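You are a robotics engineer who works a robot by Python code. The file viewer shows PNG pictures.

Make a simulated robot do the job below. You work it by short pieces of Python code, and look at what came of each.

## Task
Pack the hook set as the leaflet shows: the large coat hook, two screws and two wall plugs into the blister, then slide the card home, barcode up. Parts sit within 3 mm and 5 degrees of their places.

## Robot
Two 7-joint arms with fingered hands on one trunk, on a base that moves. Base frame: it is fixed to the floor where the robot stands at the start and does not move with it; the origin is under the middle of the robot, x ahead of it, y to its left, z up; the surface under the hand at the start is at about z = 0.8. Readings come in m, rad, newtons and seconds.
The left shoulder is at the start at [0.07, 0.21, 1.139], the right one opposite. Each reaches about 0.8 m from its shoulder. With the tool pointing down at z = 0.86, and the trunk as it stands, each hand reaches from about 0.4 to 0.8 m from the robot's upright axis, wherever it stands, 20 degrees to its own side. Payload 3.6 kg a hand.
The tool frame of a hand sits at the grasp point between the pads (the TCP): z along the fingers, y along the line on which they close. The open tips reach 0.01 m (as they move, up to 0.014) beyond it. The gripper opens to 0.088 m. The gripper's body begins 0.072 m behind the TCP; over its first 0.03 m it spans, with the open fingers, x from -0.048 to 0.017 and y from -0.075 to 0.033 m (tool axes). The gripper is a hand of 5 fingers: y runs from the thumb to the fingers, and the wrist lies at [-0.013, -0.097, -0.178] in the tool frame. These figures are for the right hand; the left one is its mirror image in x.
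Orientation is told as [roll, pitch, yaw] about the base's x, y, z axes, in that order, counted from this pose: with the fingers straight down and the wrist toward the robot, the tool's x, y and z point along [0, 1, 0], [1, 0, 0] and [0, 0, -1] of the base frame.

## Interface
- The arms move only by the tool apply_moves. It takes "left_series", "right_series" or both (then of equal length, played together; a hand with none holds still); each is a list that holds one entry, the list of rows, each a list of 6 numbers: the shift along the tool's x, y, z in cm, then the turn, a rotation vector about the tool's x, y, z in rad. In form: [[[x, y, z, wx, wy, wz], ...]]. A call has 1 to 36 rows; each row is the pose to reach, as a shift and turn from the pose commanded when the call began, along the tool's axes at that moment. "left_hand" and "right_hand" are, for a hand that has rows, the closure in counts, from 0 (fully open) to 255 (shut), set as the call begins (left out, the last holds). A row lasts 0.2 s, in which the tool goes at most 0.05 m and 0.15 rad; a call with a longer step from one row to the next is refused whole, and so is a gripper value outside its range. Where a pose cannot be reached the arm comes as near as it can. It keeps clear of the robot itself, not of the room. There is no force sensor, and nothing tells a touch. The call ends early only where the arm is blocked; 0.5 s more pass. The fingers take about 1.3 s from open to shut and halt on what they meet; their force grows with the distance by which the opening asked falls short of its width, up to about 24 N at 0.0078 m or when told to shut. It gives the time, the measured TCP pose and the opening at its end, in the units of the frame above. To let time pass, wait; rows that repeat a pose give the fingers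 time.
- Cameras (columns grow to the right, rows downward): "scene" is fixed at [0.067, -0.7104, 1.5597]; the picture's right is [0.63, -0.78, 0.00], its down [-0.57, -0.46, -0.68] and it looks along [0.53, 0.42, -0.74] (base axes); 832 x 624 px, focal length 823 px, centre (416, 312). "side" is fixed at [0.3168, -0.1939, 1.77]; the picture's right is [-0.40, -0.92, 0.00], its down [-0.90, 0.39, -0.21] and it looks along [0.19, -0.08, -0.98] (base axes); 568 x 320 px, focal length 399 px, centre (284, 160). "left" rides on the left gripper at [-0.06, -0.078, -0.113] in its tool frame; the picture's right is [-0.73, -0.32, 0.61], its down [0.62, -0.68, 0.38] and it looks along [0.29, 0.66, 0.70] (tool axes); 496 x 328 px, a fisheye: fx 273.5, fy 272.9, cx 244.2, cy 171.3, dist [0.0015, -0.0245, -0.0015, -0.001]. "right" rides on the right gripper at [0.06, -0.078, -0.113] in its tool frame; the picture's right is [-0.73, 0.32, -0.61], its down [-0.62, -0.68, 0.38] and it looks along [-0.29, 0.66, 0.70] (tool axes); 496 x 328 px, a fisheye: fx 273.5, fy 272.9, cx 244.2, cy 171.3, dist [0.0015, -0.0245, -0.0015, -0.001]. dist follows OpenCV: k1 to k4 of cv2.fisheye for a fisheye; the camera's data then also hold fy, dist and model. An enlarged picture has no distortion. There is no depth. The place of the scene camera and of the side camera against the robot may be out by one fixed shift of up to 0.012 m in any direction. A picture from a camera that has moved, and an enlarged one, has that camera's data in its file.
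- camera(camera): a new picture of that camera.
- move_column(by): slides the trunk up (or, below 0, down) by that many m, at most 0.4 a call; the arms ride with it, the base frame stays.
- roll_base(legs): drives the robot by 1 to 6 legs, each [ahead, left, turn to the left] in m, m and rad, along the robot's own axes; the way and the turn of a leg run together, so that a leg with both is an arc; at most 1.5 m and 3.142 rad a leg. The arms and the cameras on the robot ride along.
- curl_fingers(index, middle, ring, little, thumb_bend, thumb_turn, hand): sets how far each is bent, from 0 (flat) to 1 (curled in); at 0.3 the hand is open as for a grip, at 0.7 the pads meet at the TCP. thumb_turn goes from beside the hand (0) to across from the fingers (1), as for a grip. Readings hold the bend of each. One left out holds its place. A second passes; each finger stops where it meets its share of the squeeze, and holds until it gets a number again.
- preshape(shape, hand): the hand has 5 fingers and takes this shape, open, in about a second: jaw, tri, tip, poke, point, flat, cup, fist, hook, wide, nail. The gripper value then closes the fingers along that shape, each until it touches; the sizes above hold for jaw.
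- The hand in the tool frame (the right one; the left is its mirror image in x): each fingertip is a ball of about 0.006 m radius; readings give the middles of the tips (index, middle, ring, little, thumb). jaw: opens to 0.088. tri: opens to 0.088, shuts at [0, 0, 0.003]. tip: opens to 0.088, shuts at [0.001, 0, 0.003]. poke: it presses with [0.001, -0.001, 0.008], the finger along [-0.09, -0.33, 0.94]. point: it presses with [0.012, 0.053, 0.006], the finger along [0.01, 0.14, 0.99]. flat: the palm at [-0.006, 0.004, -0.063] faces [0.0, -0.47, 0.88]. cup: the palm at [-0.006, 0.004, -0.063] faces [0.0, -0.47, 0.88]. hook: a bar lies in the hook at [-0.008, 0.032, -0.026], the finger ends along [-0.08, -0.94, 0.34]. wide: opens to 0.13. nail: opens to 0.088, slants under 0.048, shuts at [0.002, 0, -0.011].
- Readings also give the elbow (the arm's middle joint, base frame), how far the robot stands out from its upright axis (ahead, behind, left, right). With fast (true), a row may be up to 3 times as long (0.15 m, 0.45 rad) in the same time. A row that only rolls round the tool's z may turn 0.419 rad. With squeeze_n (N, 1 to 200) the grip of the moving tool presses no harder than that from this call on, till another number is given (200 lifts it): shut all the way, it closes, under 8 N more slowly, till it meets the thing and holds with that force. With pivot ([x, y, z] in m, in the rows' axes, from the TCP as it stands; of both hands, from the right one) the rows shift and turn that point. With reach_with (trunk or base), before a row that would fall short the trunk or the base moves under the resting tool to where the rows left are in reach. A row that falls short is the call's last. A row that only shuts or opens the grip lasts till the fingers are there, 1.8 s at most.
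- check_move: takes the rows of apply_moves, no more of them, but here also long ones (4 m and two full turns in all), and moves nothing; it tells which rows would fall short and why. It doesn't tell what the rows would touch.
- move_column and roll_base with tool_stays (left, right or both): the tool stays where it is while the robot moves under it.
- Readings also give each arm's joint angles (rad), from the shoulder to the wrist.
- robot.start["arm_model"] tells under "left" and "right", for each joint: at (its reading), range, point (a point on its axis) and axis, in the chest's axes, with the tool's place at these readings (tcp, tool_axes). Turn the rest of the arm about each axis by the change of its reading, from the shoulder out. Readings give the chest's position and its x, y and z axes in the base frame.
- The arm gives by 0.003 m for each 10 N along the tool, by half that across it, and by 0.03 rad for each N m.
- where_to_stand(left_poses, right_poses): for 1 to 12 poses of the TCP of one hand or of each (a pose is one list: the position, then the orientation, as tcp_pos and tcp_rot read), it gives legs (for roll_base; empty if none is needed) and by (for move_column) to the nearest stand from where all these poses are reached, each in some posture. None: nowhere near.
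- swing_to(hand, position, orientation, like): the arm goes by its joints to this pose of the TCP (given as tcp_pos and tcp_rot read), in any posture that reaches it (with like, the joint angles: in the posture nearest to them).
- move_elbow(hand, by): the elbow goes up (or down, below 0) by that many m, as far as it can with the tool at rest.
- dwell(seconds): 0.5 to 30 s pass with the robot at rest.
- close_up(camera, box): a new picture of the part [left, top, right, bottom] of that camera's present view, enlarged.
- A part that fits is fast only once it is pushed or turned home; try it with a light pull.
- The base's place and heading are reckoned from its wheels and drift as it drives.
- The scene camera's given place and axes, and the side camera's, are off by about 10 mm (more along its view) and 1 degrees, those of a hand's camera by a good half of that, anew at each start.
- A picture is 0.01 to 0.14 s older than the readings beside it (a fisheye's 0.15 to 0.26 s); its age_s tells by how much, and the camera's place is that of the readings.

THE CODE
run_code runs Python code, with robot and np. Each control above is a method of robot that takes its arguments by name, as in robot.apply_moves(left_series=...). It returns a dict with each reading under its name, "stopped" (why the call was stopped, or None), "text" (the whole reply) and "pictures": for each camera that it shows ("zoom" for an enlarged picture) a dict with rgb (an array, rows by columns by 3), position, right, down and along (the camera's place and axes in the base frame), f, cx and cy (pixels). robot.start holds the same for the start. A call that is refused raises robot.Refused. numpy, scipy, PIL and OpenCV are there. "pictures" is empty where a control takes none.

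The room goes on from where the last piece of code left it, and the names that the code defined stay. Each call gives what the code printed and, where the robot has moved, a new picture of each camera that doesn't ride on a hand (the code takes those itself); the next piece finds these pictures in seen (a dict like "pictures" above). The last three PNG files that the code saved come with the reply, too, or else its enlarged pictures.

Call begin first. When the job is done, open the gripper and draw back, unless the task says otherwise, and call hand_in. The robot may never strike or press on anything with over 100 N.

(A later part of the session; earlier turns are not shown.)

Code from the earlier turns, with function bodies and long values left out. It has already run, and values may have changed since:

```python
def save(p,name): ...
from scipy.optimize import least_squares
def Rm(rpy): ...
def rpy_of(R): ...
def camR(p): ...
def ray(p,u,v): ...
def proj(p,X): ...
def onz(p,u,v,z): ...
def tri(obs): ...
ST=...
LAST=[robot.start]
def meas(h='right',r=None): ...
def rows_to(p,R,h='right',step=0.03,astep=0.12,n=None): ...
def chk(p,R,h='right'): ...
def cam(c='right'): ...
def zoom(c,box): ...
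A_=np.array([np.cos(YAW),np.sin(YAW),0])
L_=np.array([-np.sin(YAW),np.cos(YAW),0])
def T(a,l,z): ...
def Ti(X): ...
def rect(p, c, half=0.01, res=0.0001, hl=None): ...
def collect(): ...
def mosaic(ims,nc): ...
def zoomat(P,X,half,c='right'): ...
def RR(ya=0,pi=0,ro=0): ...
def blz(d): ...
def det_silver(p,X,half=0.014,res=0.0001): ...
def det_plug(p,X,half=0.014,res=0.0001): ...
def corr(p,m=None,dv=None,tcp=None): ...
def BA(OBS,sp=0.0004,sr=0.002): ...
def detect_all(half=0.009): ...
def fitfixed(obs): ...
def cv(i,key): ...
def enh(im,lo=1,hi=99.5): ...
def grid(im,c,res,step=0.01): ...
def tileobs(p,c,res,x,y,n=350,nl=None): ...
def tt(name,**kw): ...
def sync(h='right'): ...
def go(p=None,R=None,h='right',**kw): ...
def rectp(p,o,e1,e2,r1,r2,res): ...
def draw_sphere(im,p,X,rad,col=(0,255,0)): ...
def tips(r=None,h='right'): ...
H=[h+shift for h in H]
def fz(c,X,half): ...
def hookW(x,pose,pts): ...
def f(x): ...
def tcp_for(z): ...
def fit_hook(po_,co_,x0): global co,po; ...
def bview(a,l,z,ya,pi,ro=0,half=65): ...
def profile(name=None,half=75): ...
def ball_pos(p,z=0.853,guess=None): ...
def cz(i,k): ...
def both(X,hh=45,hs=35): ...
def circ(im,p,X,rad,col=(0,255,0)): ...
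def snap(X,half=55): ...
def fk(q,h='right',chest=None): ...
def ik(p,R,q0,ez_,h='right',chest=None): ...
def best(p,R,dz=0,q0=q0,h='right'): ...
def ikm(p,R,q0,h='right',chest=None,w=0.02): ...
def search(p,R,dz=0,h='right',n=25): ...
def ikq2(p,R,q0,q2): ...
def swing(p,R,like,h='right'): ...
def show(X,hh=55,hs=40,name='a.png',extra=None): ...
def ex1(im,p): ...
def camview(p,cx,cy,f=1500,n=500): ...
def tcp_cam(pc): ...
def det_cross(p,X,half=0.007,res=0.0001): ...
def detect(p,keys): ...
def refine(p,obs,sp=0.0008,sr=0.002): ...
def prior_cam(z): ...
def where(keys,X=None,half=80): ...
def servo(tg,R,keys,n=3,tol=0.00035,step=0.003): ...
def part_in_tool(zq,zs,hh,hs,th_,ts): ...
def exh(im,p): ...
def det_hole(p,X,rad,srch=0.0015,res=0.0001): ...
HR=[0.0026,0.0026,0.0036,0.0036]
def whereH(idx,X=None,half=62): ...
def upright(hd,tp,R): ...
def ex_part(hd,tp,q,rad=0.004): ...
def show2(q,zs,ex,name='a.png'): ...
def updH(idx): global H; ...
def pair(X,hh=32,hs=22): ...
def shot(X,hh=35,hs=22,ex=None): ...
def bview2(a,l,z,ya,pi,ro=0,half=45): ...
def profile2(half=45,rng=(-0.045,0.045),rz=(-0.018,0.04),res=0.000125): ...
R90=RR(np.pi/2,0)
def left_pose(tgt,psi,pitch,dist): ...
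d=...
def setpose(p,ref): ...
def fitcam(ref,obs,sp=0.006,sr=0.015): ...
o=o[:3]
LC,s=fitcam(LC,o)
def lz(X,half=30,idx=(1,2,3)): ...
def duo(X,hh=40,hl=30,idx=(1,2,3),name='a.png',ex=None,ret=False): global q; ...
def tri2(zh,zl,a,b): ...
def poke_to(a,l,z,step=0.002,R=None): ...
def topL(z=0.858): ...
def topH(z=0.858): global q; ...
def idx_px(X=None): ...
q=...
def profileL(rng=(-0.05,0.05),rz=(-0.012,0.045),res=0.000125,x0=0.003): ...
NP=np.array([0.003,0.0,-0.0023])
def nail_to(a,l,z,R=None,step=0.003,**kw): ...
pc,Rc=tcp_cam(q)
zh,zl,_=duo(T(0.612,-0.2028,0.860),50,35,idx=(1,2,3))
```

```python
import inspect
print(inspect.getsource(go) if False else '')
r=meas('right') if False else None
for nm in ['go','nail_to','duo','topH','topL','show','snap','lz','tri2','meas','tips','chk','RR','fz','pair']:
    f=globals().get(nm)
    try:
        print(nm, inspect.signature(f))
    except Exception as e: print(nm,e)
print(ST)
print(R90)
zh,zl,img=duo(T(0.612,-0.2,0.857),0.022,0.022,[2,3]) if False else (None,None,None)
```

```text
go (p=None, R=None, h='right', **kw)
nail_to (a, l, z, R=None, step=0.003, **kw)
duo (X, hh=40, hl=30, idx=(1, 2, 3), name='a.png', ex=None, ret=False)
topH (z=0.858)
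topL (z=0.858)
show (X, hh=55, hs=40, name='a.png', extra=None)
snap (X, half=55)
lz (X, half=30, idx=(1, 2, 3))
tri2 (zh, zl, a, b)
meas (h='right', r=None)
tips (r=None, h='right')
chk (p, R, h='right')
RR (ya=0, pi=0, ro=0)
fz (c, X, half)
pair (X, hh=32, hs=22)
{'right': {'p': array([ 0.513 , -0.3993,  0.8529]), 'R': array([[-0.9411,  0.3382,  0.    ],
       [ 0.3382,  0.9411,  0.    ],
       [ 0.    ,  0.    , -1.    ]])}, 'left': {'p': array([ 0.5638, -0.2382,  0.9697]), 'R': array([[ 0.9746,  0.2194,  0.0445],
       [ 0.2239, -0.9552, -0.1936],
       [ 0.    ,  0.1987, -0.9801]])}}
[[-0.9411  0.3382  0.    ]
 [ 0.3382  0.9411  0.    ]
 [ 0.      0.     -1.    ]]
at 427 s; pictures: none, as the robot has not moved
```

```python
out=duo(T(0.612,-0.2,0.858),50,36)
print(type(out), len(out) if out is not None else None)
print(meas('right'))
print(tips())
```

```text
['h1:6', 'h2:7', 'h3:7'] dv [-0.46  1.05  0.17] tcp cam [ 617.43 -201.45  853.21] read [ 618.23 -202.55  852.7 ] cmd [ 617.8 -202.3  852.9]
<class 'tuple'> 3
(array([ 0.5133, -0.3997,  0.8527]), array([[-0.9418,  0.3361, -0.0067],
       [ 0.3361,  0.9418, -0.0008],
       [ 0.006 , -0.003 , -1.    ]]))
[[ 0.514  -0.3906  0.8635]
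 [ 0.5204 -0.4048  0.8915]
 [ 0.5316 -0.4123  0.8992]
 [ 0.5398 -0.4165  0.9046]
 [ 0.5082 -0.4073  0.8645]]
at 428 s; pictures: scene, side, a.png
```

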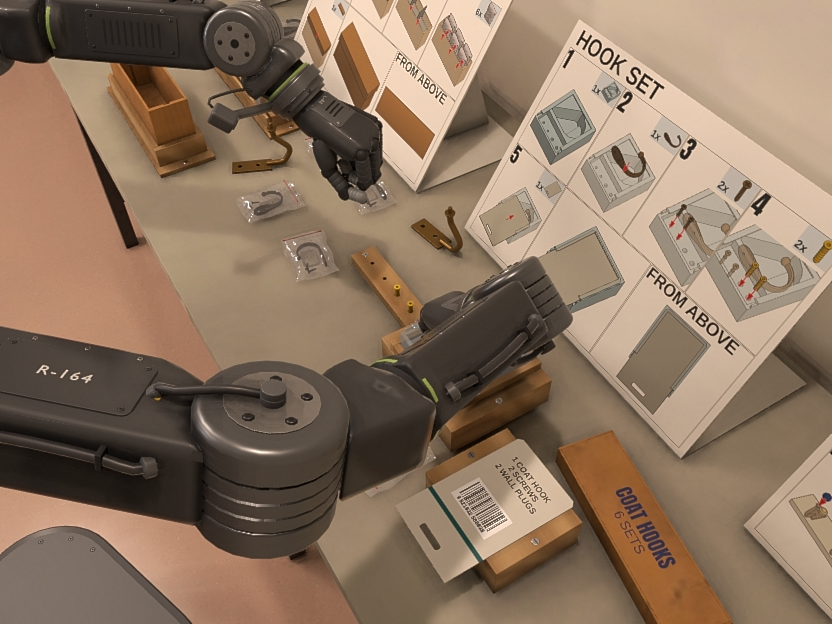

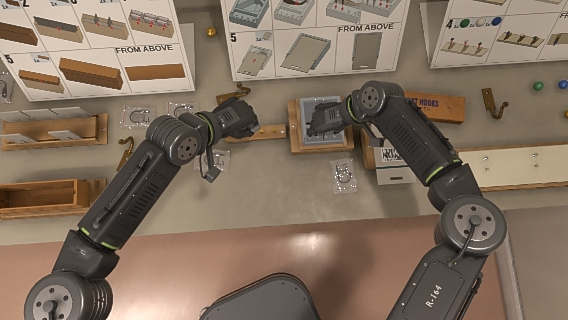

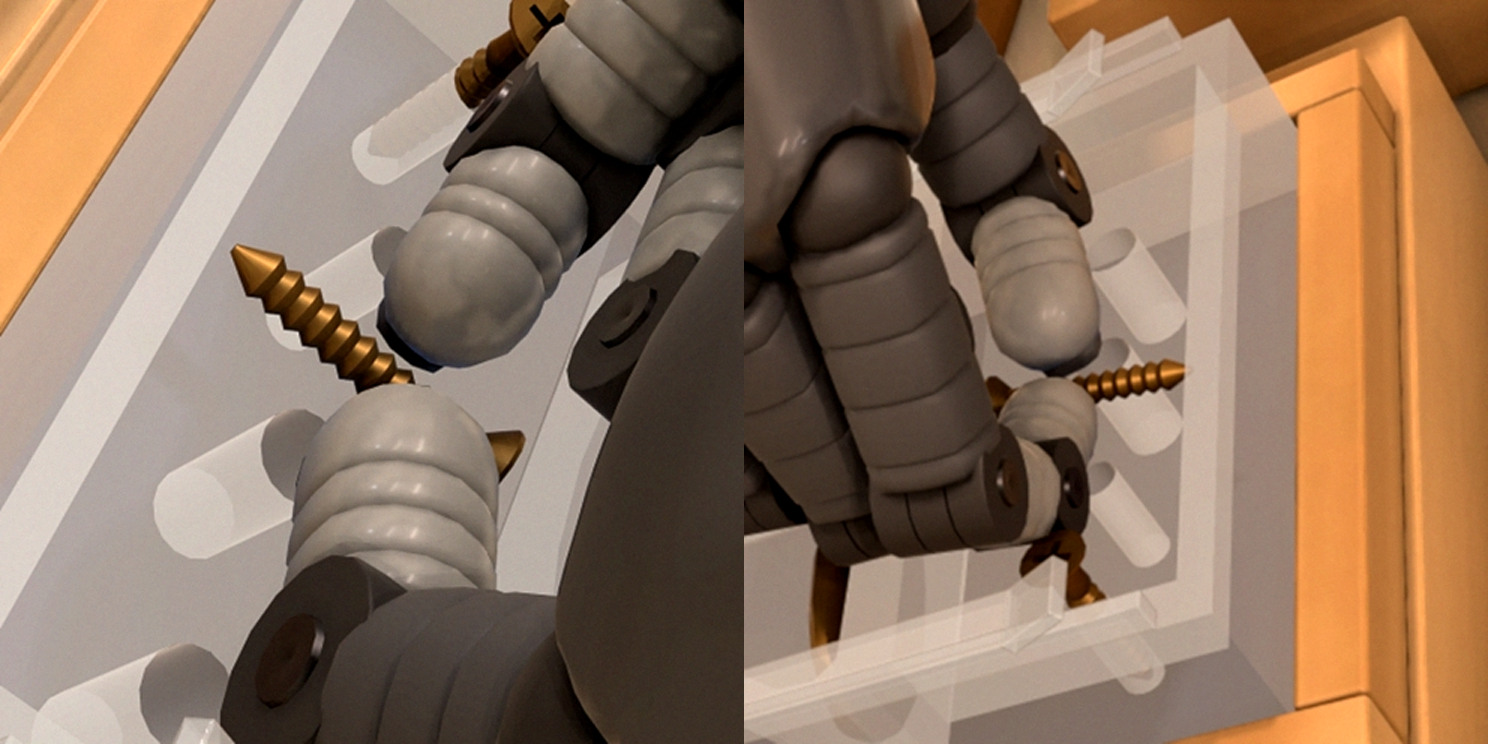

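```python
p=ST['right']['p'].copy(); p[2]-=0.0006
go(p,R90,step=0.003)
print(tips()[[0,4]])
r=robot.apply_moves(right_series=[[[0,0,0,0,0,0]]*6],right_hand=255,squeeze_n=5)
print(r['text'][:1500])
out=duo(T(0.612,-0.2,0.858),50,36)
print(tips()[[0,4]])
```

```text
at [ 0.5133 -0.3997  0.8527] rpy [0.006 0.003 1.228] err mm [ 0.3208 -0.3825  0.4   ] gap 0.0062 t 428.4
[[ 0.514  -0.3906  0.8635]
 [ 0.5082 -0.4073  0.8645]]
clock: 430.2
left_tcp_pos: [0.5652, -0.2393, 0.9696]
left_tcp_rot: [0.003, -0.199, -1.347]
left_finger_gap: 0.0
left_shape: fist
left_bend: [1.0, 1.0, 1.0, 1.0, 0.87, 0.85]
left_fingertips: [[-0.0047, -0.0037, -0.0482], [0.0083, -0.0069, -0.0484], [0.0214, -0.0079, -0.0526], [0.0306, -0.0071, -0.056], [-0.0169, 0.0151, -0.0167]]
left_joint angles: [1.473, -0.19, -1.527, 0.819, 1.822, -0.764, -0.499]
left_elbow: [0.3645, 0.1254, 1.1339]
right_tcp_pos: [0.5133, -0.3997, 0.8528]
right_tcp_rot: [0.006, 0.003, 1.228]
right_finger_gap: 0.0004
right_shape: nail
right_bend: [0.75, 0.99, 1.0, 1.0, 0.53, 1.0]
right_fingertips: [[0.0031, 0.0052, -0.0112], [-0.0077, -0.0029, -0.0468], [-0.0207, -0.0054, -0.0526], [-0.0302, -0.0073, -0.0583], [0.0028, -0.0058, -0.0122]]
right_joint angles: [1.36, 1.164, -1.698, 1.227, 2.281, -1.068, -1.452]
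right_elbow: [0.2153, -0.4821, 1.1307]
right joints allow a turn about the tool's z of: [0.698, -0.524]
trunk travel left (down, up): [-0.697, 0.243]
robot x, y, heading: [0.0003, -0.0016, -0.004]
stands out: [0.617, 0.267, 0.27, 0.558]
chest position: [0.0041, -0.0024, 1.1622]
chest axes: [[1.0, 0.0, -0.0031], [0.0, 1.0, 0.0022], [0.0031, -0.0022, 1.0]]
['h1:6', 'h2:8', 'h3:8'] dv [-0.35  1.08  0.18] tcp cam [ 617.52 -201.38  853.07] read [ 618.23 -202.55  852.8 ] cmd [ 617.8 -202.3  852.3]
[[ 0.5122 -0.3938  0.864 ]
 [ 0.5088 -0.4042  0.865 ]]
at 431 s; pictures: scene, side, a.png
```

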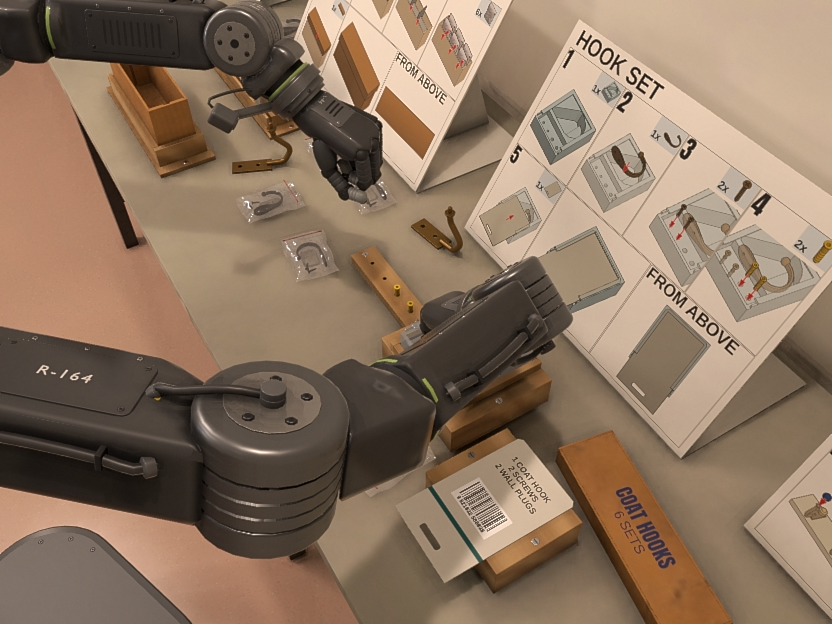

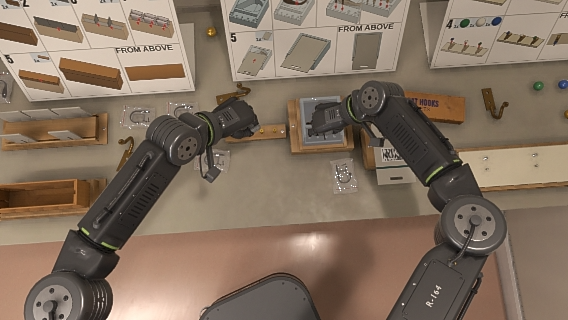

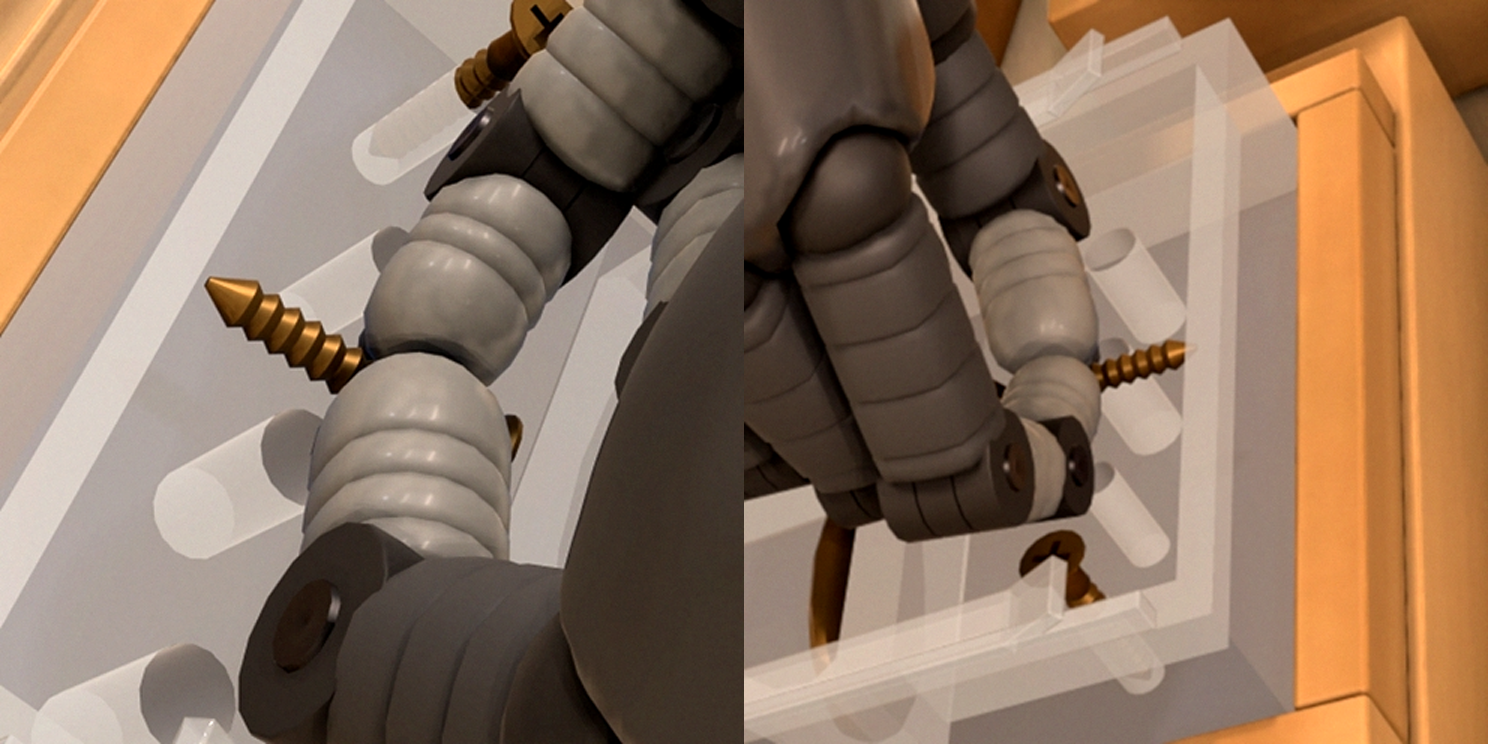

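```python
p=ST['right']['p'].copy(); p[2]+=0.009
go(p,R90,step=0.004)
out=duo(T(0.612,-0.2,0.864),50,36)
print(tips()[[0,4]])
```

```text
at [ 0.5124 -0.3996  0.8614] rpy [0.006 0.003 1.228] err mm [-0.5792 -0.2825  0.1   ] gap 0.0003 t 431.7
['h1:10', 'h2:9', 'h3:8'] dv [0.   1.16 0.08] tcp cam [ 617.36 -201.46  861.61] read [ 617.51 -202.92  861.6 ] cmd [ 617.8 -202.3  861.3]
[[ 0.5114 -0.3939  0.8728]
 [ 0.508  -0.4043  0.8738]]
at 432 s; pictures: scene, side, a.png
```

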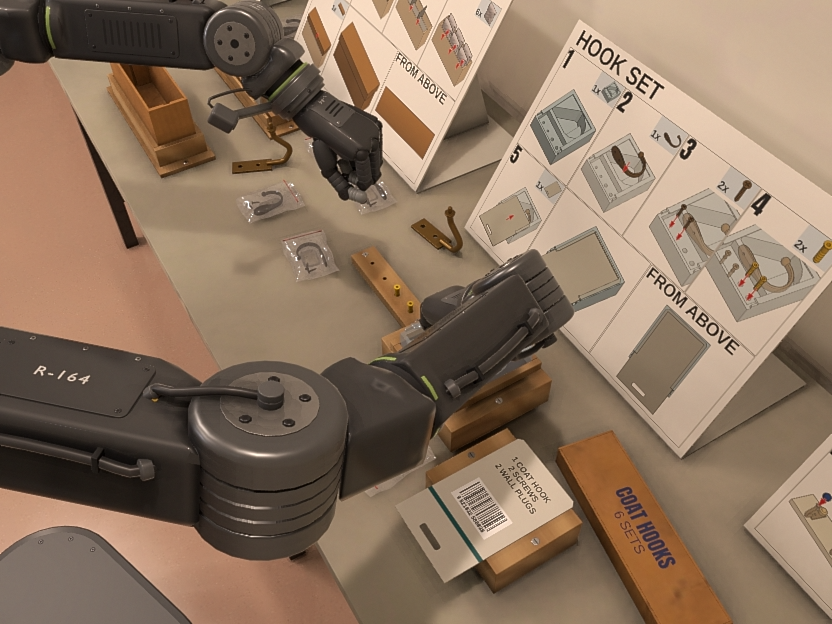

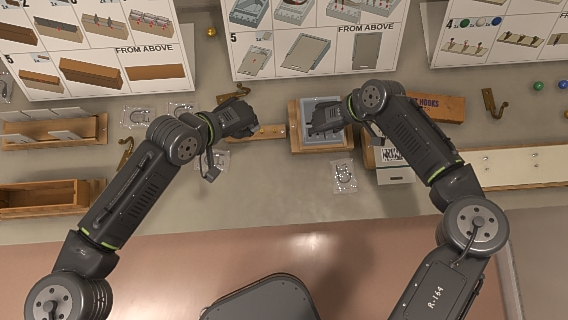

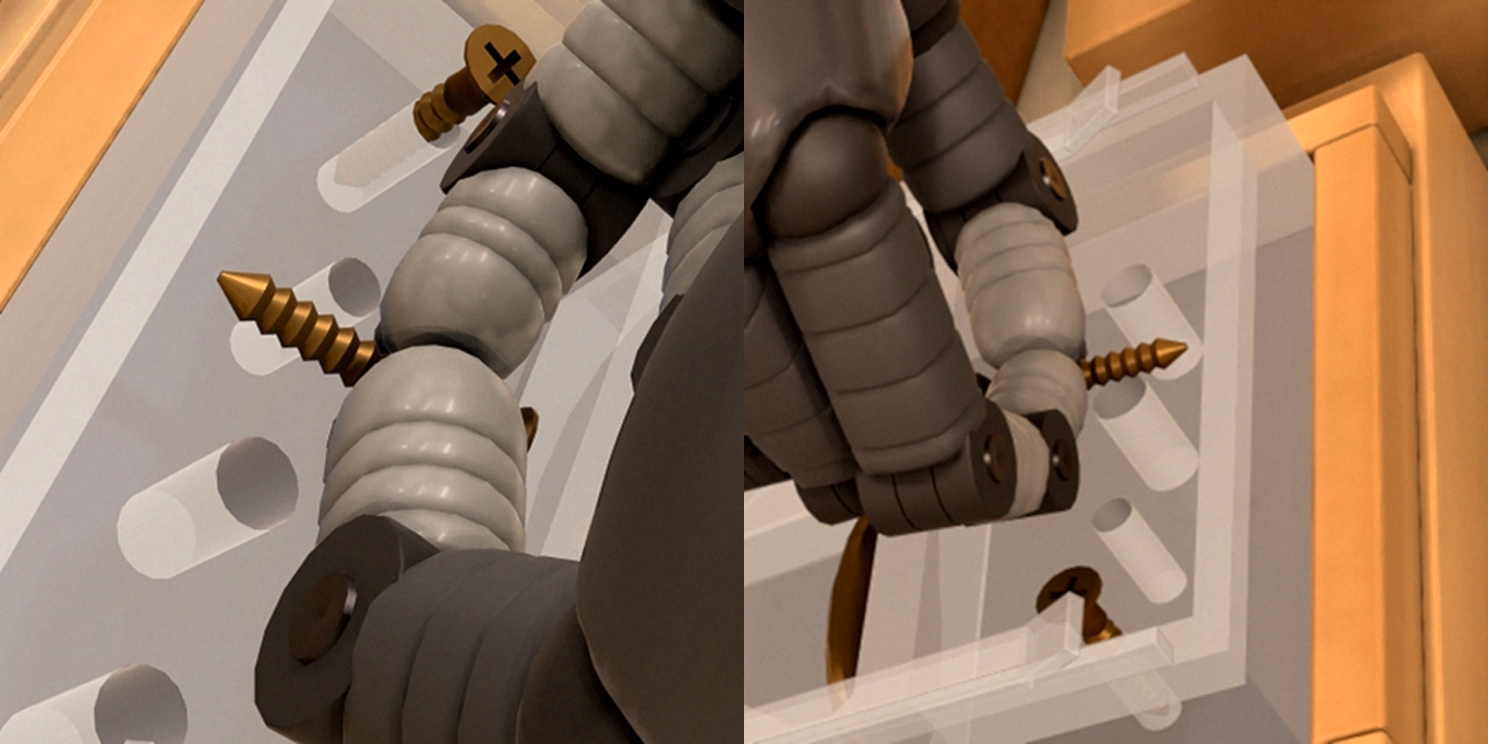

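```python
zh,zl,img=out
print(tri2(zh,zl,(219,273),(1188,346)))
print(tri2(zh,zl,(219,273),(444,346)))
print(q)
print(HR,[Ti(h) for h in H])
```

```text
(array([ 0.4944, -0.3929,  0.8644]), [0.07, 0.07])
(array([ 0.5247, -0.401 ,  0.8994]), [43.22, 43.22])
{'position': array([ 0.4364, -0.4568,  0.9737]), 'right': array([0.8015, 0.0603, 0.5949]), 'down': array([ 0.3538, -0.8499, -0.3906]), 'along': array([ 0.482 ,  0.5235, -0.7025]), 'f': 1057.6, 'cx': 316.8, 'cy': 88.6, 'age_s': 0.255, 'rgb': array([[[90, 75, 62],
        [90, 75, 62],
        [89, 74, 60],
        ...,
        [15, 11,  9],
        [16, 12,  9],
        [16, 12,  9]],

       [[90, 76, 62],
        [89, 75, 62],
        [89, 73, 60],
        ...,
        [16, 12,  9],
        [15, 11,  9],
        [15, 12, 10]],

       [[87, 74, 60],
        [89, 74, 61],
        [87, 72, 59],
        ...,
        [12,  8,  6],
        [14, 11,  9],
        [15, 12, 10]],

       ...,

       [[71, 63, 59],
        [72, 64, 60],
        [71, 63, 60],
        ...,
        [24, 19, 16],
        [25, 19, 17],
        [24, 18, 15]],

       [[70, 63, 59],
        [70, 62, 58],
        [70, 62, 58],
        ...,
        [24, 19, 15],
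        [24, 18, 15],
        [25, 19, 16]],

       [[69, 63, 58],
        [69, 62, 59],
        [70, 62, 58],
        ...,
        [25, 20, 17],
        [24, 19, 16],
        [24, 18, 16]]], shape=(496, 496, 3), dtype=uint8)}
[0.0026, 0.0026, 0.0036, 0.0036] [array([ 0.6114, -0.1688,  0.8552]), array([ 0.6113, -0.1888,  0.8551]), array([ 0.6112, -0.2087,  0.8552]), array([ 0.611 , -0.2287,  0.8551])]
at 432 s; pictures: none, as the robot has not moved
```

```python
def ray(z,px,W=744):
    s=z['rgb'].shape[1]/W
    x,y=px[0]*s,px[1]*s
    d=np.array(z['along'])+np.array(z['right'])*(x-z['cx'])/z['f']+np.array(z['down'])*(y-z['cy'])/z['f']
    return np.array(z['position']),d/np.linalg.norm(d)
print(zh['rgb'].shape,zl['rgb'].shape)
X,_=tri2(zh,zl,(219,273),(1188,346))
o,d=ray(zh,(219,273)); print(np.linalg.norm(np.cross(X-o,d)))
o,d=ray(zl,(444,346)); print(np.linalg.norm(np.cross(X-o,d)))
def axis2(zh,zl,a1,a2,b1,b2):
    n1=np.cross(ray(zh,a1)[1],ray(zh,a2)[1]); n2=np.cross(ray(zl,(b1[0]-744,b1[1]))[1],ray(zl,(b2[0]-744,b2[1]))[1])
    n1/=np.linalg.norm(n1); n2/=np.linalg.norm(n2)
    u=np.cross(n1,n2); s=np.linalg.norm(u); return u/s,s
u,s=axis2(zh,zl,(219,273),(362,360),(1188,346),(1090,373)); print(u,s)
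pm,Rm=meas('right'); pc=T(0.61736,-0.20146,0.86161)
if u@Rm[:,0]<0:u=-u
print('tip tool',Rm.T@(X-pc),'dir',Rm.T@u)
TIPT=Rm.T@(X-pc); DIRT=Rm.T@u
for nm,a,b in [('idx pin',(487,128),(1061,460)),('thumb pin',(320,618),(1050,182))]:
    Y,e=tri2(zh,zl,a,b); print(nm,Rm.T@(Y-pc),e)
print(Ti(X))
```

```text
(496, 496, 3) (496, 496, 3)
Traceback (most recent call last):
  File "code94", line 8, in <module>
    X,_=tri2(zh,zl,(219,273),(1188,346))
        ~~~~^^^^^^^^^^^^^^^^^^^^^^^^^^^^
  File "code74", line 40, in tri2
    X,e=tri([(zh,a[0]/1.5,a[1]/1.5),(zl,(b[0]-744)/1.5,b[1]/1.5)]); return X,e
        ~~~^^^^^^^^^^^^^^^^^^^^^^^^^^^^^^^^^^^^^^^^^^^^^^^^^^^^^^^
  File "code4", line 30, in tri
    o,d=ray(p,u,v);M=np.eye(3)-np.outer(d,d);A+=M;b+=M@o;rs.append((o,M))
        ~~~^^^^^^^
  File "code94", line 4, in ray
    x,y=px[0]*s,px[1]*s
        ~~^^^
TypeError: 'float' object is not subscriptable
at 432 s; pictures: none, as the robot has not moved
```

```python
import cv2
def ray(p,u,v):
    if p.get('dist') is not None and p.get('model','')!='' and np.any(np.array(p['dist'])!=0):
        K=np.array([[p['f'],0,p['cx']],[0,p.get('fy',p['f']),p['cy']],[0,0,1.]])
        x,y=cv2.fisheye.undistortPoints(np.array([[[u,v]]],float),K,np.array(p['dist'],float))[0,0]
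    else:
        x,y=(u-p['cx'])/p['f'],(v-p['cy'])/p.get('fy',p['f'])
    d=np.array(p['along'])+np.array(p['right'])*x+np.array(p['down'])*y
    return np.array(p['position'],float),d/np.linalg.norm(d)
def rayz(z,px): return ray(z,px[0]/1.5,px[1]/1.5)
X,e=tri2(zh,zl,(219,273),(1188,346)); print(X,e)
def axis2(zh,zl,a1,a2,b1,b2):
    n1=np.cross(rayz(zh,a1)[1],rayz(zh,a2)[1]); n2=np.cross(rayz(zl,(b1[0]-744,b1[1]))[1],rayz(zl,(b2[0]-744,b2[1]))[1])
    n1/=np.linalg.norm(n1); n2/=np.linalg.norm(n2)
    u=np.cross(n1,n2); s=np.linalg.norm(u); return u/s,s
u,s=axis2(zh,zl,(219,273),(362,360),(1188,346),(1090,373)); print(u,s)
pm,Rm=meas('right'); pc=T(0.61736,-0.20146,0.86161)
if u@Rm[:,0]<0:u=-u
print('tip tool',Rm.T@(X-pc),'dir',Rm.T@u)
TIPT=Rm.T@(X-pc); DIRT=Rm.T@u
for nm,a,b in [('idx pin',(487,128),(1061,460)),('thumb pin',(320,618),(1050,182))]:
    Y,e=tri2(zh,zl,a,b); print(nm,Rm.T@(Y-pc),e)
print(Ti(X))
```

```text
[ 0.4944 -0.3929  0.8644] [0.07, 0.07]
[-0.9423  0.2986 -0.1514] 0.9906363896991888
tip tool [ 0.0192 -0.0011 -0.0027] dir [ 0.9869 -0.035   0.1574]
idx pin [ 0.0084  0.0192 -0.011 ] [0.23, 0.23]
thumb pin [ 0.0069 -0.0253 -0.0147] [0.2, 0.2]
[ 0.5981 -0.2026  0.8644]
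at 432 s; pictures: none, as the robot has not moved
```

```python
from scipy.spatial.transform import Rotation as Ro
def Rup(th,yaw=0,roll=0):
    return Ro.from_rotvec([0,0,yaw]).as_matrix()@Ro.from_rotvec(A_*roll).as_matrix()@R90@Ro.from_rotvec([0,-th,0]).as_matrix()
def tip_pose(X,R): return X-R@TIPT
am=robot.start['arm_model']['right']
print(am)
for th in [40,60,70,78]:
  for yaw in [0,0.3]:
    R=Rup(np.radians(th),yaw); p=tip_pose(T(0.611,-0.189,0.88),R)
    print(th,yaw,'screw dir',np.round([R@DIRT@A_,R@DIRT@L_,(R@DIRT)[2]],2),'cam',Ti(p+R@np.array([0.06,-0.078,-0.113])),'wrist',Ti(p+R@np.array([-0.013,-0.097,-0.178])))
    print(chk(p,R,'right'))
```

```text
{'at': [0.68399, 2.13401, -0.39584, 2.1677, 1.90677, -0.99955, 0.37088], 'range': [[-1.15192, 2.96706], [-0.40143, 2.56563], [-2.56563, 2.56563], [0.03491, 2.51327], [-2.86234, 2.86234], [-1.41372, 1.41372], [-3.00197, 3.00197]], 'point': [[0.0679, -0.1408, 0.0005], [0.0679, -0.2087, 0.0006], [0.0368, -0.2865, 0.0387], [-0.009, -0.4739, 0.1374], [0.0866, -0.4692, 0.1567], [0.275, -0.4088, 0.165], [0.3082, -0.4088, 0.1212]], 'axis': [[0.0, -1.0, 0.0014], [-0.7739, -0.0009, -0.6333], [-0.3382, -0.8449, 0.4144], [-0.1957, 0.4938, 0.8473], [0.9514, 0.305, 0.0419], [0.2889, -0.9316, 0.2205], [0.6039, -0.0014, -0.7971]], 'slides': [False, False, False, False, False, False, False], 'tcp': [0.3723, -0.3965, -0.0126], 'tool_axes': [[0.0, 1.0, -0.0017], [1.0, 0.0, 0.0026], [0.0026, -0.0017, -1.0]]}
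40 0 screw dir [-0.65 -0.04 -0.75] cam [ 0.5089 -0.2659  0.9383] wrist [ 0.523  -0.2849  1.035 ]
every row is in reach
right fingertips at the last pose, as now bent (base frame): [[0.52, -0.381, 0.897], [0.503, -0.382, 0.932], [0.508, -0.387, 0.946], [0.513, -0.389, 0.955], [0.517, -0.392, 0.899]]
40 0.3 screw dir [-0.62 -0.23 -0.75] cam [ 0.5362 -0.2927  0.9383] wrist [ 0.5553 -0.3066  1.035 ]
every row is in reach
right fingertips at the last pose, as now bent (base frame): [[0.519, -0.379, 0.897], [0.502, -0.385, 0.932], [0.509, -0.387, 0.946], [0.514, -0.389, 0.955], [0.518, -0.39, 0.899]]
60 0 screw dir [-0.36 -0.04 -0.93] cam [ 0.4951 -0.2659  0.8999] wrist [ 0.4753 -0.2849  0.9956]
every row is in reach
right fingertips at the last pose, as now bent (base frame): [[0.514, -0.379, 0.899], [0.486, -0.377, 0.926], [0.488, -0.379, 0.941], [0.489, -0.381, 0.952], [0.51, -0.389, 0.9]]
60 0.3 screw dir [-0.33 -0.14 -0.93] cam [ 0.523  -0.2967  0.8999] wrist [ 0.5097 -0.3207  0.9956]
every row is in reach
right fingertips at the last pose, as now bent (base frame): [[0.513, -0.379, 0.899], [0.485, -0.384, 0.926], [0.487, -0.387, 0.941], [0.489, -0.388, 0.952], [0.512, -0.39, 0.9]]
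70 0 screw dir [-0.19 -0.04 -0.98] cam [ 0.4934 -0.2659  0.8794] wrist [ 0.4573 -0.2849  0.9703]
every row is in reach
right fingertips at the last pose, as now bent (base frame): [[0.511, -0.378, 0.899], [0.479, -0.374, 0.921], [0.478, -0.376, 0.936], [0.477, -0.377, 0.947], [0.507, -0.388, 0.9]]
70 0.3 screw dir [-0.17 -0.09 -0.98] cam [ 0.5214 -0.2972  0.8794] wrist [ 0.4925 -0.3261  0.9703]
every row is in reach
right fingertips at the last pose, as now bent (base frame): [[0.509, -0.379, 0.899], [0.478, -0.384, 0.921], [0.477, -0.386, 0.936], [0.477, -0.387, 0.947], [0.508, -0.389, 0.9]]
78 0 screw dir [-0.05 -0.04 -1.  ] cam [ 0.4946 -0.2659  0.8631] wrist [ 0.4462 -0.2849  0.948 ]
every row is in reach
right fingertips at the last pose, as now bent (base frame): [[0.509, -0.377, 0.898], [0.474, -0.372, 0.916], [0.471, -0.373, 0.931], [0.469, -0.374, 0.941], [0.504, -0.387, 0.899]]
78 0.3 screw dir [-0.04 -0.05 -1.  ] cam [ 0.5226 -0.2969  0.8631] wrist [ 0.4819 -0.3293  0.948 ]
every row is in reach
right fingertips at the last pose, as now bent (base frame): [[0.507, -0.378, 0.898], [0.473, -0.384, 0.916], [0.47, -0.386, 0.931], [0.468, -0.387, 0.941], [0.506, -0.389, 0.899]]
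at 432 s; pictures: scene, side
```

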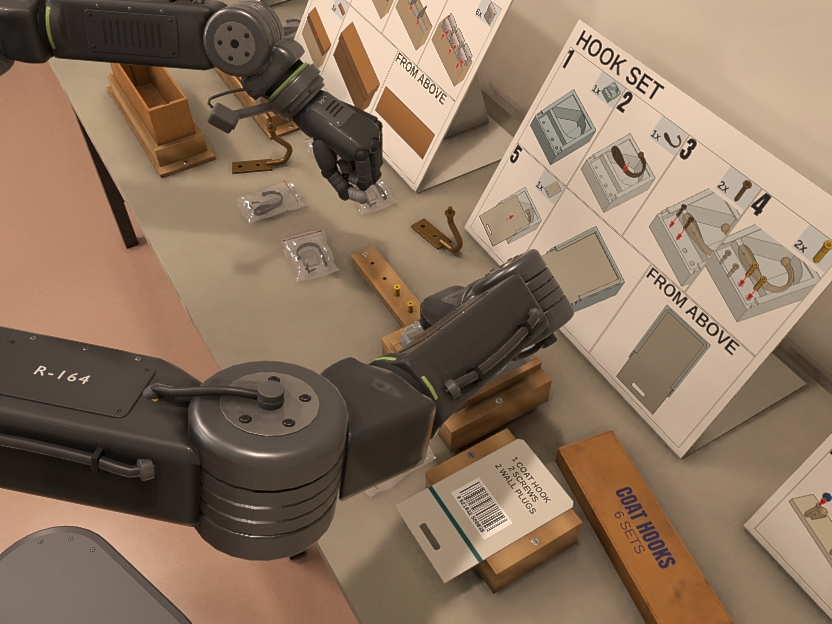

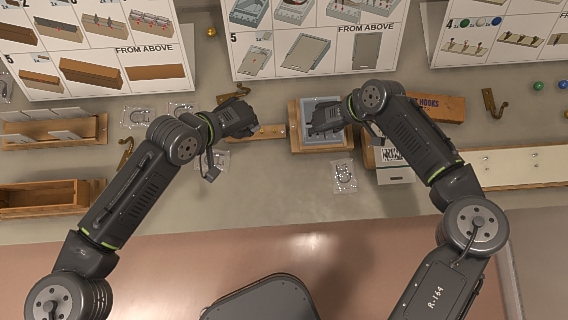

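```python
go(T(0.617,-0.2,0.895),R90,step=0.008)
R=Rup(np.radians(45)); p=T(0.615,-0.197,0.9)
go(p,R,step=0.008,astep=0.07)
pm,Rm=meas('right')
out=duo(pm+Rm@TIPT*0.6,60,45)
print(LAST[0]['right_joint angles'],LAST[0]['right_elbow'])
```

```text
Traceback (most recent call last):
  File "code97", line 2, in <module>
    go(T(0.617,-0.2,0.895),R90,step=0.008)
    ~~^^^^^^^^^^^^^^^^^^^^^^^^^^^^^^^^^^^^
  File "code15", line 7, in go
    r=_go(p,R,h,**kw)
  File "code5", line 27, in go
    pm,Rmm=meas(h,r)
           ~~~~^^^^^
  File "code5", line 8, in meas
    return np.array(r[h+'_tcp_pos'],float),Rm(r[h+'_tcp_rot'])
                                           ~~^^^^^^^^^^^^^^^^^
TypeError: 'numpy.ndarray' object is not callable
at 434 s; pictures: scene, side
```

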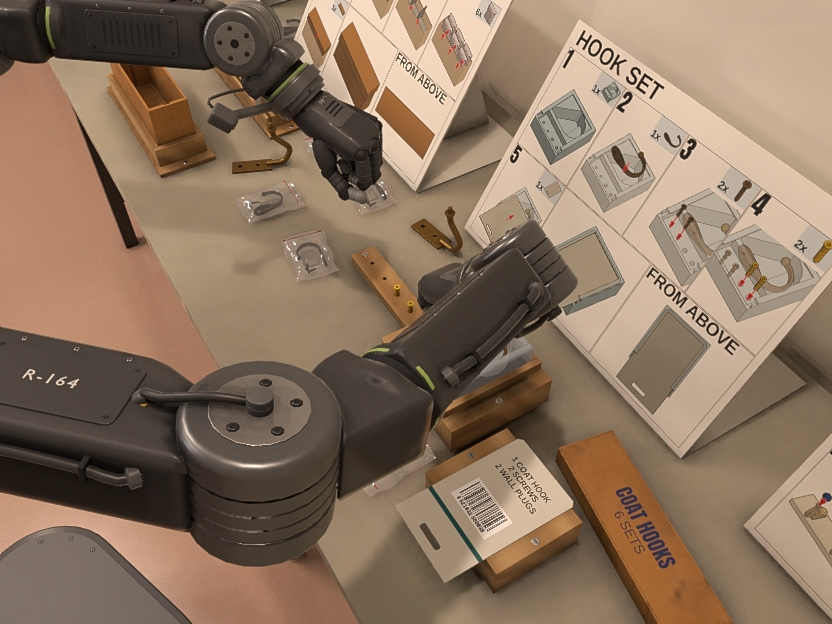

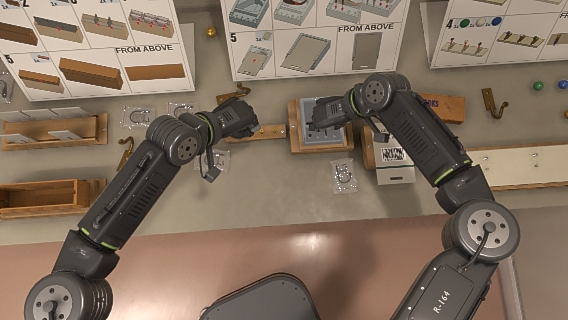

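```python
_R0=np.array([[0,1,0],[1,0,0],[0,0,-1.]]).T
def Rm(rpy): return Ro.from_euler('xyz',rpy).as_matrix()@_R0
print(Rm([0.006,0.003,1.228]))
import types,dis
used={}
def names(co):
    s_=set(i.argval for i in dis.get_instructions(co) if i.opname=='LOAD_GLOBAL')
    for c_ in co.co_consts:
        if isinstance(c_,types.CodeType): s_|=names(c_)
    return s_
for k_,v_ in list(globals().items()):
    if isinstance(v_,types.FunctionType) and v_.__globals__ is globals():
        for n_ in names(v_.__code__):
            if n_ in globals(): used.setdefault(n_,[]).append(k_)
print({k_:type(globals()[k_]).__name__ for k_ in sorted(used)})
print(ST['right'], meas('right'))
```

```text
[[-0.9418  0.3361 -0.0067]
 [ 0.3361  0.9418 -0.0008]
 [ 0.006  -0.003  -1.    ]]
{'AM': 'dict', 'A_': 'ndarray', 'CAL': 'list', 'CL': 'ndarray', 'CRt': 'ndarray', 'CT': 'ndarray', 'DV': 'ndarray', 'F0': 'dict', 'FIX': 'dict', 'H': 'list', 'HR': 'list', 'Image': 'module', 'LAST': 'list', 'LC': 'dict', 'L_': 'ndarray', 'MOUNT': 'ndarray', 'NP': 'ndarray', 'POKE': 'ndarray', 'R0': 'ndarray', 'R90': 'ndarray', 'RR': 'function', 'Rh0': 'ndarray', 'Rm': 'function', 'Ro': 'type', 'Rot': 'type', 'Rp': 'ndarray', 'ST': 'dict', 'T': 'function', 'TIPT': 'ndarray', 'Ti': 'function', 'YAW': 'float', 'Z_': 'ndarray', '_R0': 'ndarray', '_go': 'function', 'both': 'function', 'c': 'ndarray', 'cam': 'function', 'camR': 'function', 'circ': 'function', 'corr': 'function', 'cv': 'function', 'cv2': 'module', 'dL': 'ndarray', 'det_cross': 'function', 'det_hole': 'function', 'det_plug': 'function', 'det_silver': 'function', 'detect': 'function', 'dis': 'module', 'draw_sphere': 'function', 'enh': 'function', 'f': 'function', 'fitcam': 'function', 'fk': 'function', 'fz': 'function', 'go': 'function', 'ik': 'function',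 'ikm': 'function', 'k': 'float', 'least_squares': 'function', 'lz': 'function', 'meas': 'function', 'names': 'function', 'ndi': 'module', 'np': 'module', 'o_t': 'ndarray', 'off': 'dict', 'prior_cam': 'function', 'proj': 'function', 'q': 'dict', 'ray': 'function', 'rayz': 'function', 'rect': 'function', 'rectp': 'function', 'refine': 'function', 'rng': 'Generator', 'robot': 'Robot', 'rows_to': 'function', 'rpy_of': 'function', 'save': 'function', 'setpose': 'function', 'show2': 'function', 'snap': 'function', 'sync': 'function', 'tcp_cam': 'function', 'th0': 'ndarray', 'thh': 'ndarray', 'tileobs': 'function', 'tips': 'function', 'tri': 'function', 'types': 'module', 'where': 'function', 'whereH': 'function', 'zoom': 'function', 'zoomat': 'function'}
{'p': array([ 0.513 , -0.3993,  0.8613]), 'R': array([[-0.9411,  0.3382,  0.    ],
       [ 0.3382,  0.9411,  0.    ],
       [ 0.    ,  0.    , -1.    ]])} (array([ 0.5132, -0.3972,  0.8944]), array([[-0.9418,  0.3361, -0.0067],
       [ 0.3361,  0.9418, -0.0008],
       [ 0.006 , -0.003 , -1.    ]]))
at 434 s; pictures: none, as the robot has not moved
```

```python
print({k_:used[k_] for k_ in ['Ro','f','k','c','off','Rp','ray']})
ST['right']['p']=T(0.617,-0.2,0.895)
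R=Rup(np.radians(45)); p=T(0.615,-0.197,0.9)
go(p,R,step=0.008,astep=0.07)
pm,Rn=meas('right')
out=duo(pm+Rn@TIPT*0.6,60,45)
print(LAST[0]['right_joint angles'],LAST[0]['right_elbow'])
```

```text
{'Ro': ['Rm', 'Rup'], 'f': ['fit_hook'], 'k': ['part_in_tool'], 'c': ['tt'], 'off': ['tt'], 'Rp': ['tcp_for'], 'ray': ['onz', 'tri', 'rayz']}
at [ 0.5119 -0.3931  0.9018] rpy [-0.784  0.001  1.226] err mm [-0.2367  0.2828  1.8   ] gap 0.0 t 437.8
[] dv [0. 0. 0.] tcp cam [ 614.81 -196.93  900.67] read [ 614.63 -197.26  901.3 ] cmd [ 615. -197.  900.]
[1.279, 1.538, -1.681, 1.888, 1.765, -0.239, -1.41] [0.1065, -0.5166, 1.1499]
at 438 s; pictures: scene, side, a.png
```

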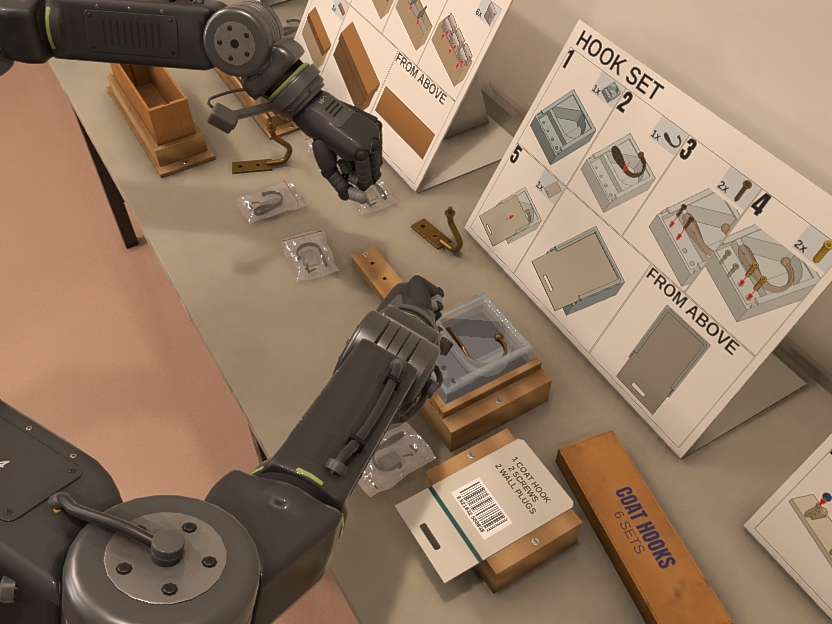

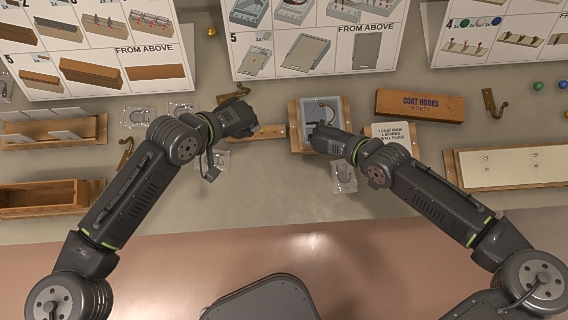

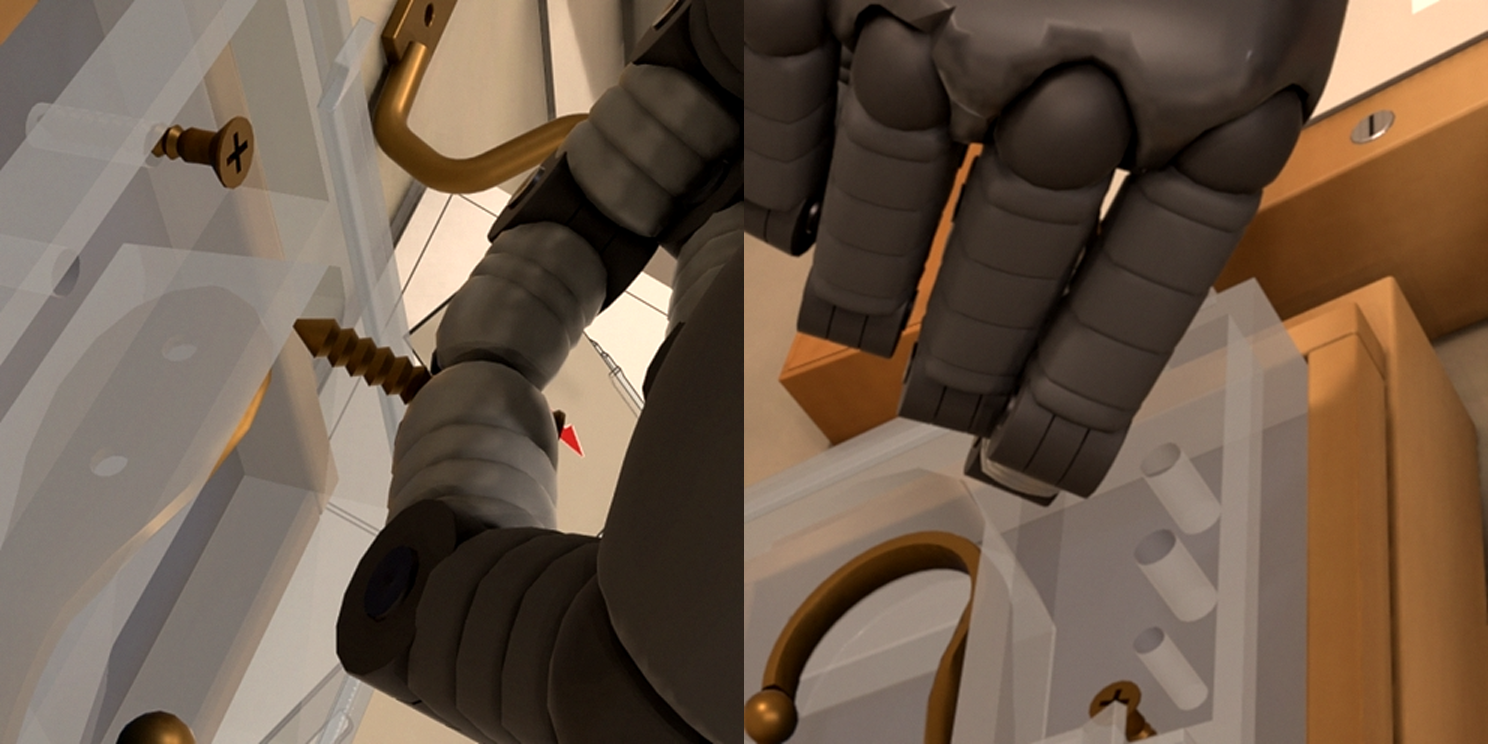

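```python
pl,Rl=meas('left'); print(Ti(pl))
CAML=np.array([-0.06,-0.078,-0.113])
cl=pl+Rl@CAML; print(Ti(cl)); dt=Rl.T@(H[1]-cl); print(dt/np.linalg.norm(dt))
def left_view(cpos,tgt,dtool=(-0.08,0.6,0.8)):
    dtool=np.array(dtool)/np.linalg.norm(dtool); dw=tgt-cpos; dw/=np.linalg.norm(dw)
    # tool x stays horizontal
    best=None
    def res(v):
        R_=Ro.from_euler('xyz',[0,v[0],v[1]]).as_matrix()@_R0
        return R_@dtool-dw
    s_=least_squares(res,[0,-2.0]); R_=Ro.from_euler('xyz',[0,s_.x[0],s_.x[1]]).as_matrix()@_R0
    return cpos-R_@CAML,R_,s_.x
for cp,dt in [((0.66,0.0,1.02),(-0.08,0.6,0.8)),((0.66,0.0,1.02),(-0.25,0.62,0.75)),((0.64,0.02,1.02),(-0.25,0.62,0.75))]:
    p_,R_,v_=left_view(T(*cp),H[1],dt); print(Ti(p_),v_,'wrist',Ti(p_+R_@np.array([0.013,-0.097,-0.178])))
    print(chk(p_,R_,'left'))
```

```text
[ 0.6127 -0.0341  0.9696]
[0.5087 0.0166 1.0648]
[-0.0802  0.5866  0.8059]
[ 0.7045 -0.1088  0.927 ] [-0.2226 -2.0635] wrist [0.737  0.0218 1.0792]
left hand would fall short: row 1, 2, 3, 4, 5, 6 (row 1: joint 2 at its end (1 is at the shoulder); short by 0.004 m and 0.017 rad; no clear posture reaches the last pose from here; it does with the base 0.212 m ahead and -0.212 to the left; with reach_with the robot looks for a place from which the rows are in reach)
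left fingertips at the last pose, as now bent (base frame): [[0.628, -0.325, 0.974], [0.64, -0.33, 0.973], [0.653, -0.333, 0.978], [0.662, -0.337, 0.981], [0.606, -0.342, 0.948]]
[ 0.7273 -0.089   0.9199] [-0.1503 -1.8362] wrist [0.7305 0.0342 1.0814]
left hand would fall short: row 1, 2, 3, 4 (row 1: joint 2 at its end (1 is at the shoulder); short by 0.016 m and 0.052 rad; no clear posture reaches the last pose from here; it does with the base 0.3 m ahead and 0.0 to the left; with reach_with the robot looks for a place from which the rows are in reach)
left fingertips at the last pose, as now bent (base frame): [[0.652, -0.317, 0.968], [0.665, -0.319, 0.967], [0.678, -0.32, 0.972], [0.688, -0.322, 0.975], [0.635, -0.337, 0.94]]
[ 0.717  -0.0653  0.9238] [-0.1905 -1.7309] wrist [0.7061 0.0639 1.0802]
left hand would fall short: row 1, 2, 3 (row 1: joint 2 at its end (1 is at the shoulder); short by 0.02 m and 0.07 rad; no clear posture reaches the last pose from here; it does with the base 0.141 m ahead and -0.141 to the left; with reach_with the robot looks for a place from which the rows are in reach)
left fingertips at the last pose, as now bent (base frame): [[0.649, -0.29, 0.971], [0.662, -0.29, 0.971], [0.676, -0.289, 0.975], [0.686, -0.29, 0.978], [0.634, -0.312, 0.944]]
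at 438 s; pictures: scene, side
```

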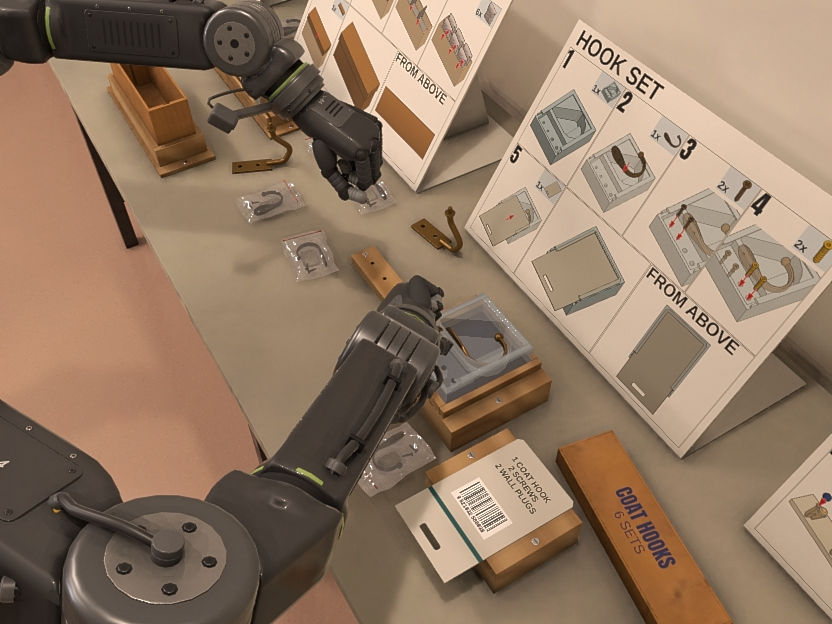

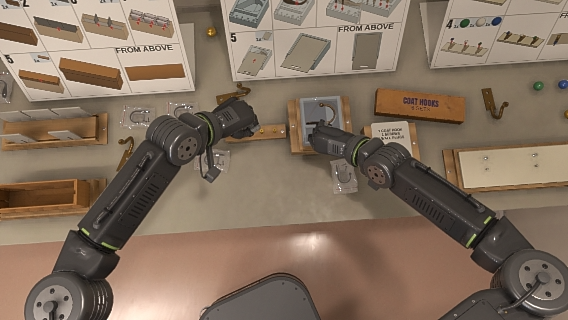

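```python
R=Rup(np.radians(72)); p=tip_pose(T(0.611,-0.189,0.881),R)
go(p,R,step=0.008,astep=0.07)
pm,Rn=meas('right')
zq=snap(T(0.611,-0.195,0.865),80)
print(zq.keys())
full=robot.camera(camera='right')['pictures']['right']
save(np.hstack([cv2.resize(enh(zq['rgb']),(900,900),interpolation=cv2.INTER_CUBIC),cv2.copyMakeBorder(full['rgb'],0,572,0,0,0)]),'a.png')
print(LAST[0]['right_joint angles'],LAST[0]['right_elbow'])
```

```text
at [ 0.5195 -0.3862  0.8984] rpy [-1.243 -0.006  1.227] err mm [ 0.0611  0.1657 -0.0632] gap 0.0 t 442.0
dict_keys(['position', 'right', 'down', 'along', 'f', 'cx', 'cy', 'age_s', 'rgb'])
[-0.443, 1.306, 0.063, 2.004, 2.85, 0.082, -3.032] [0.0621, -0.5073, 1.0515]
at 443 s; pictures: scene, side, a.png
```

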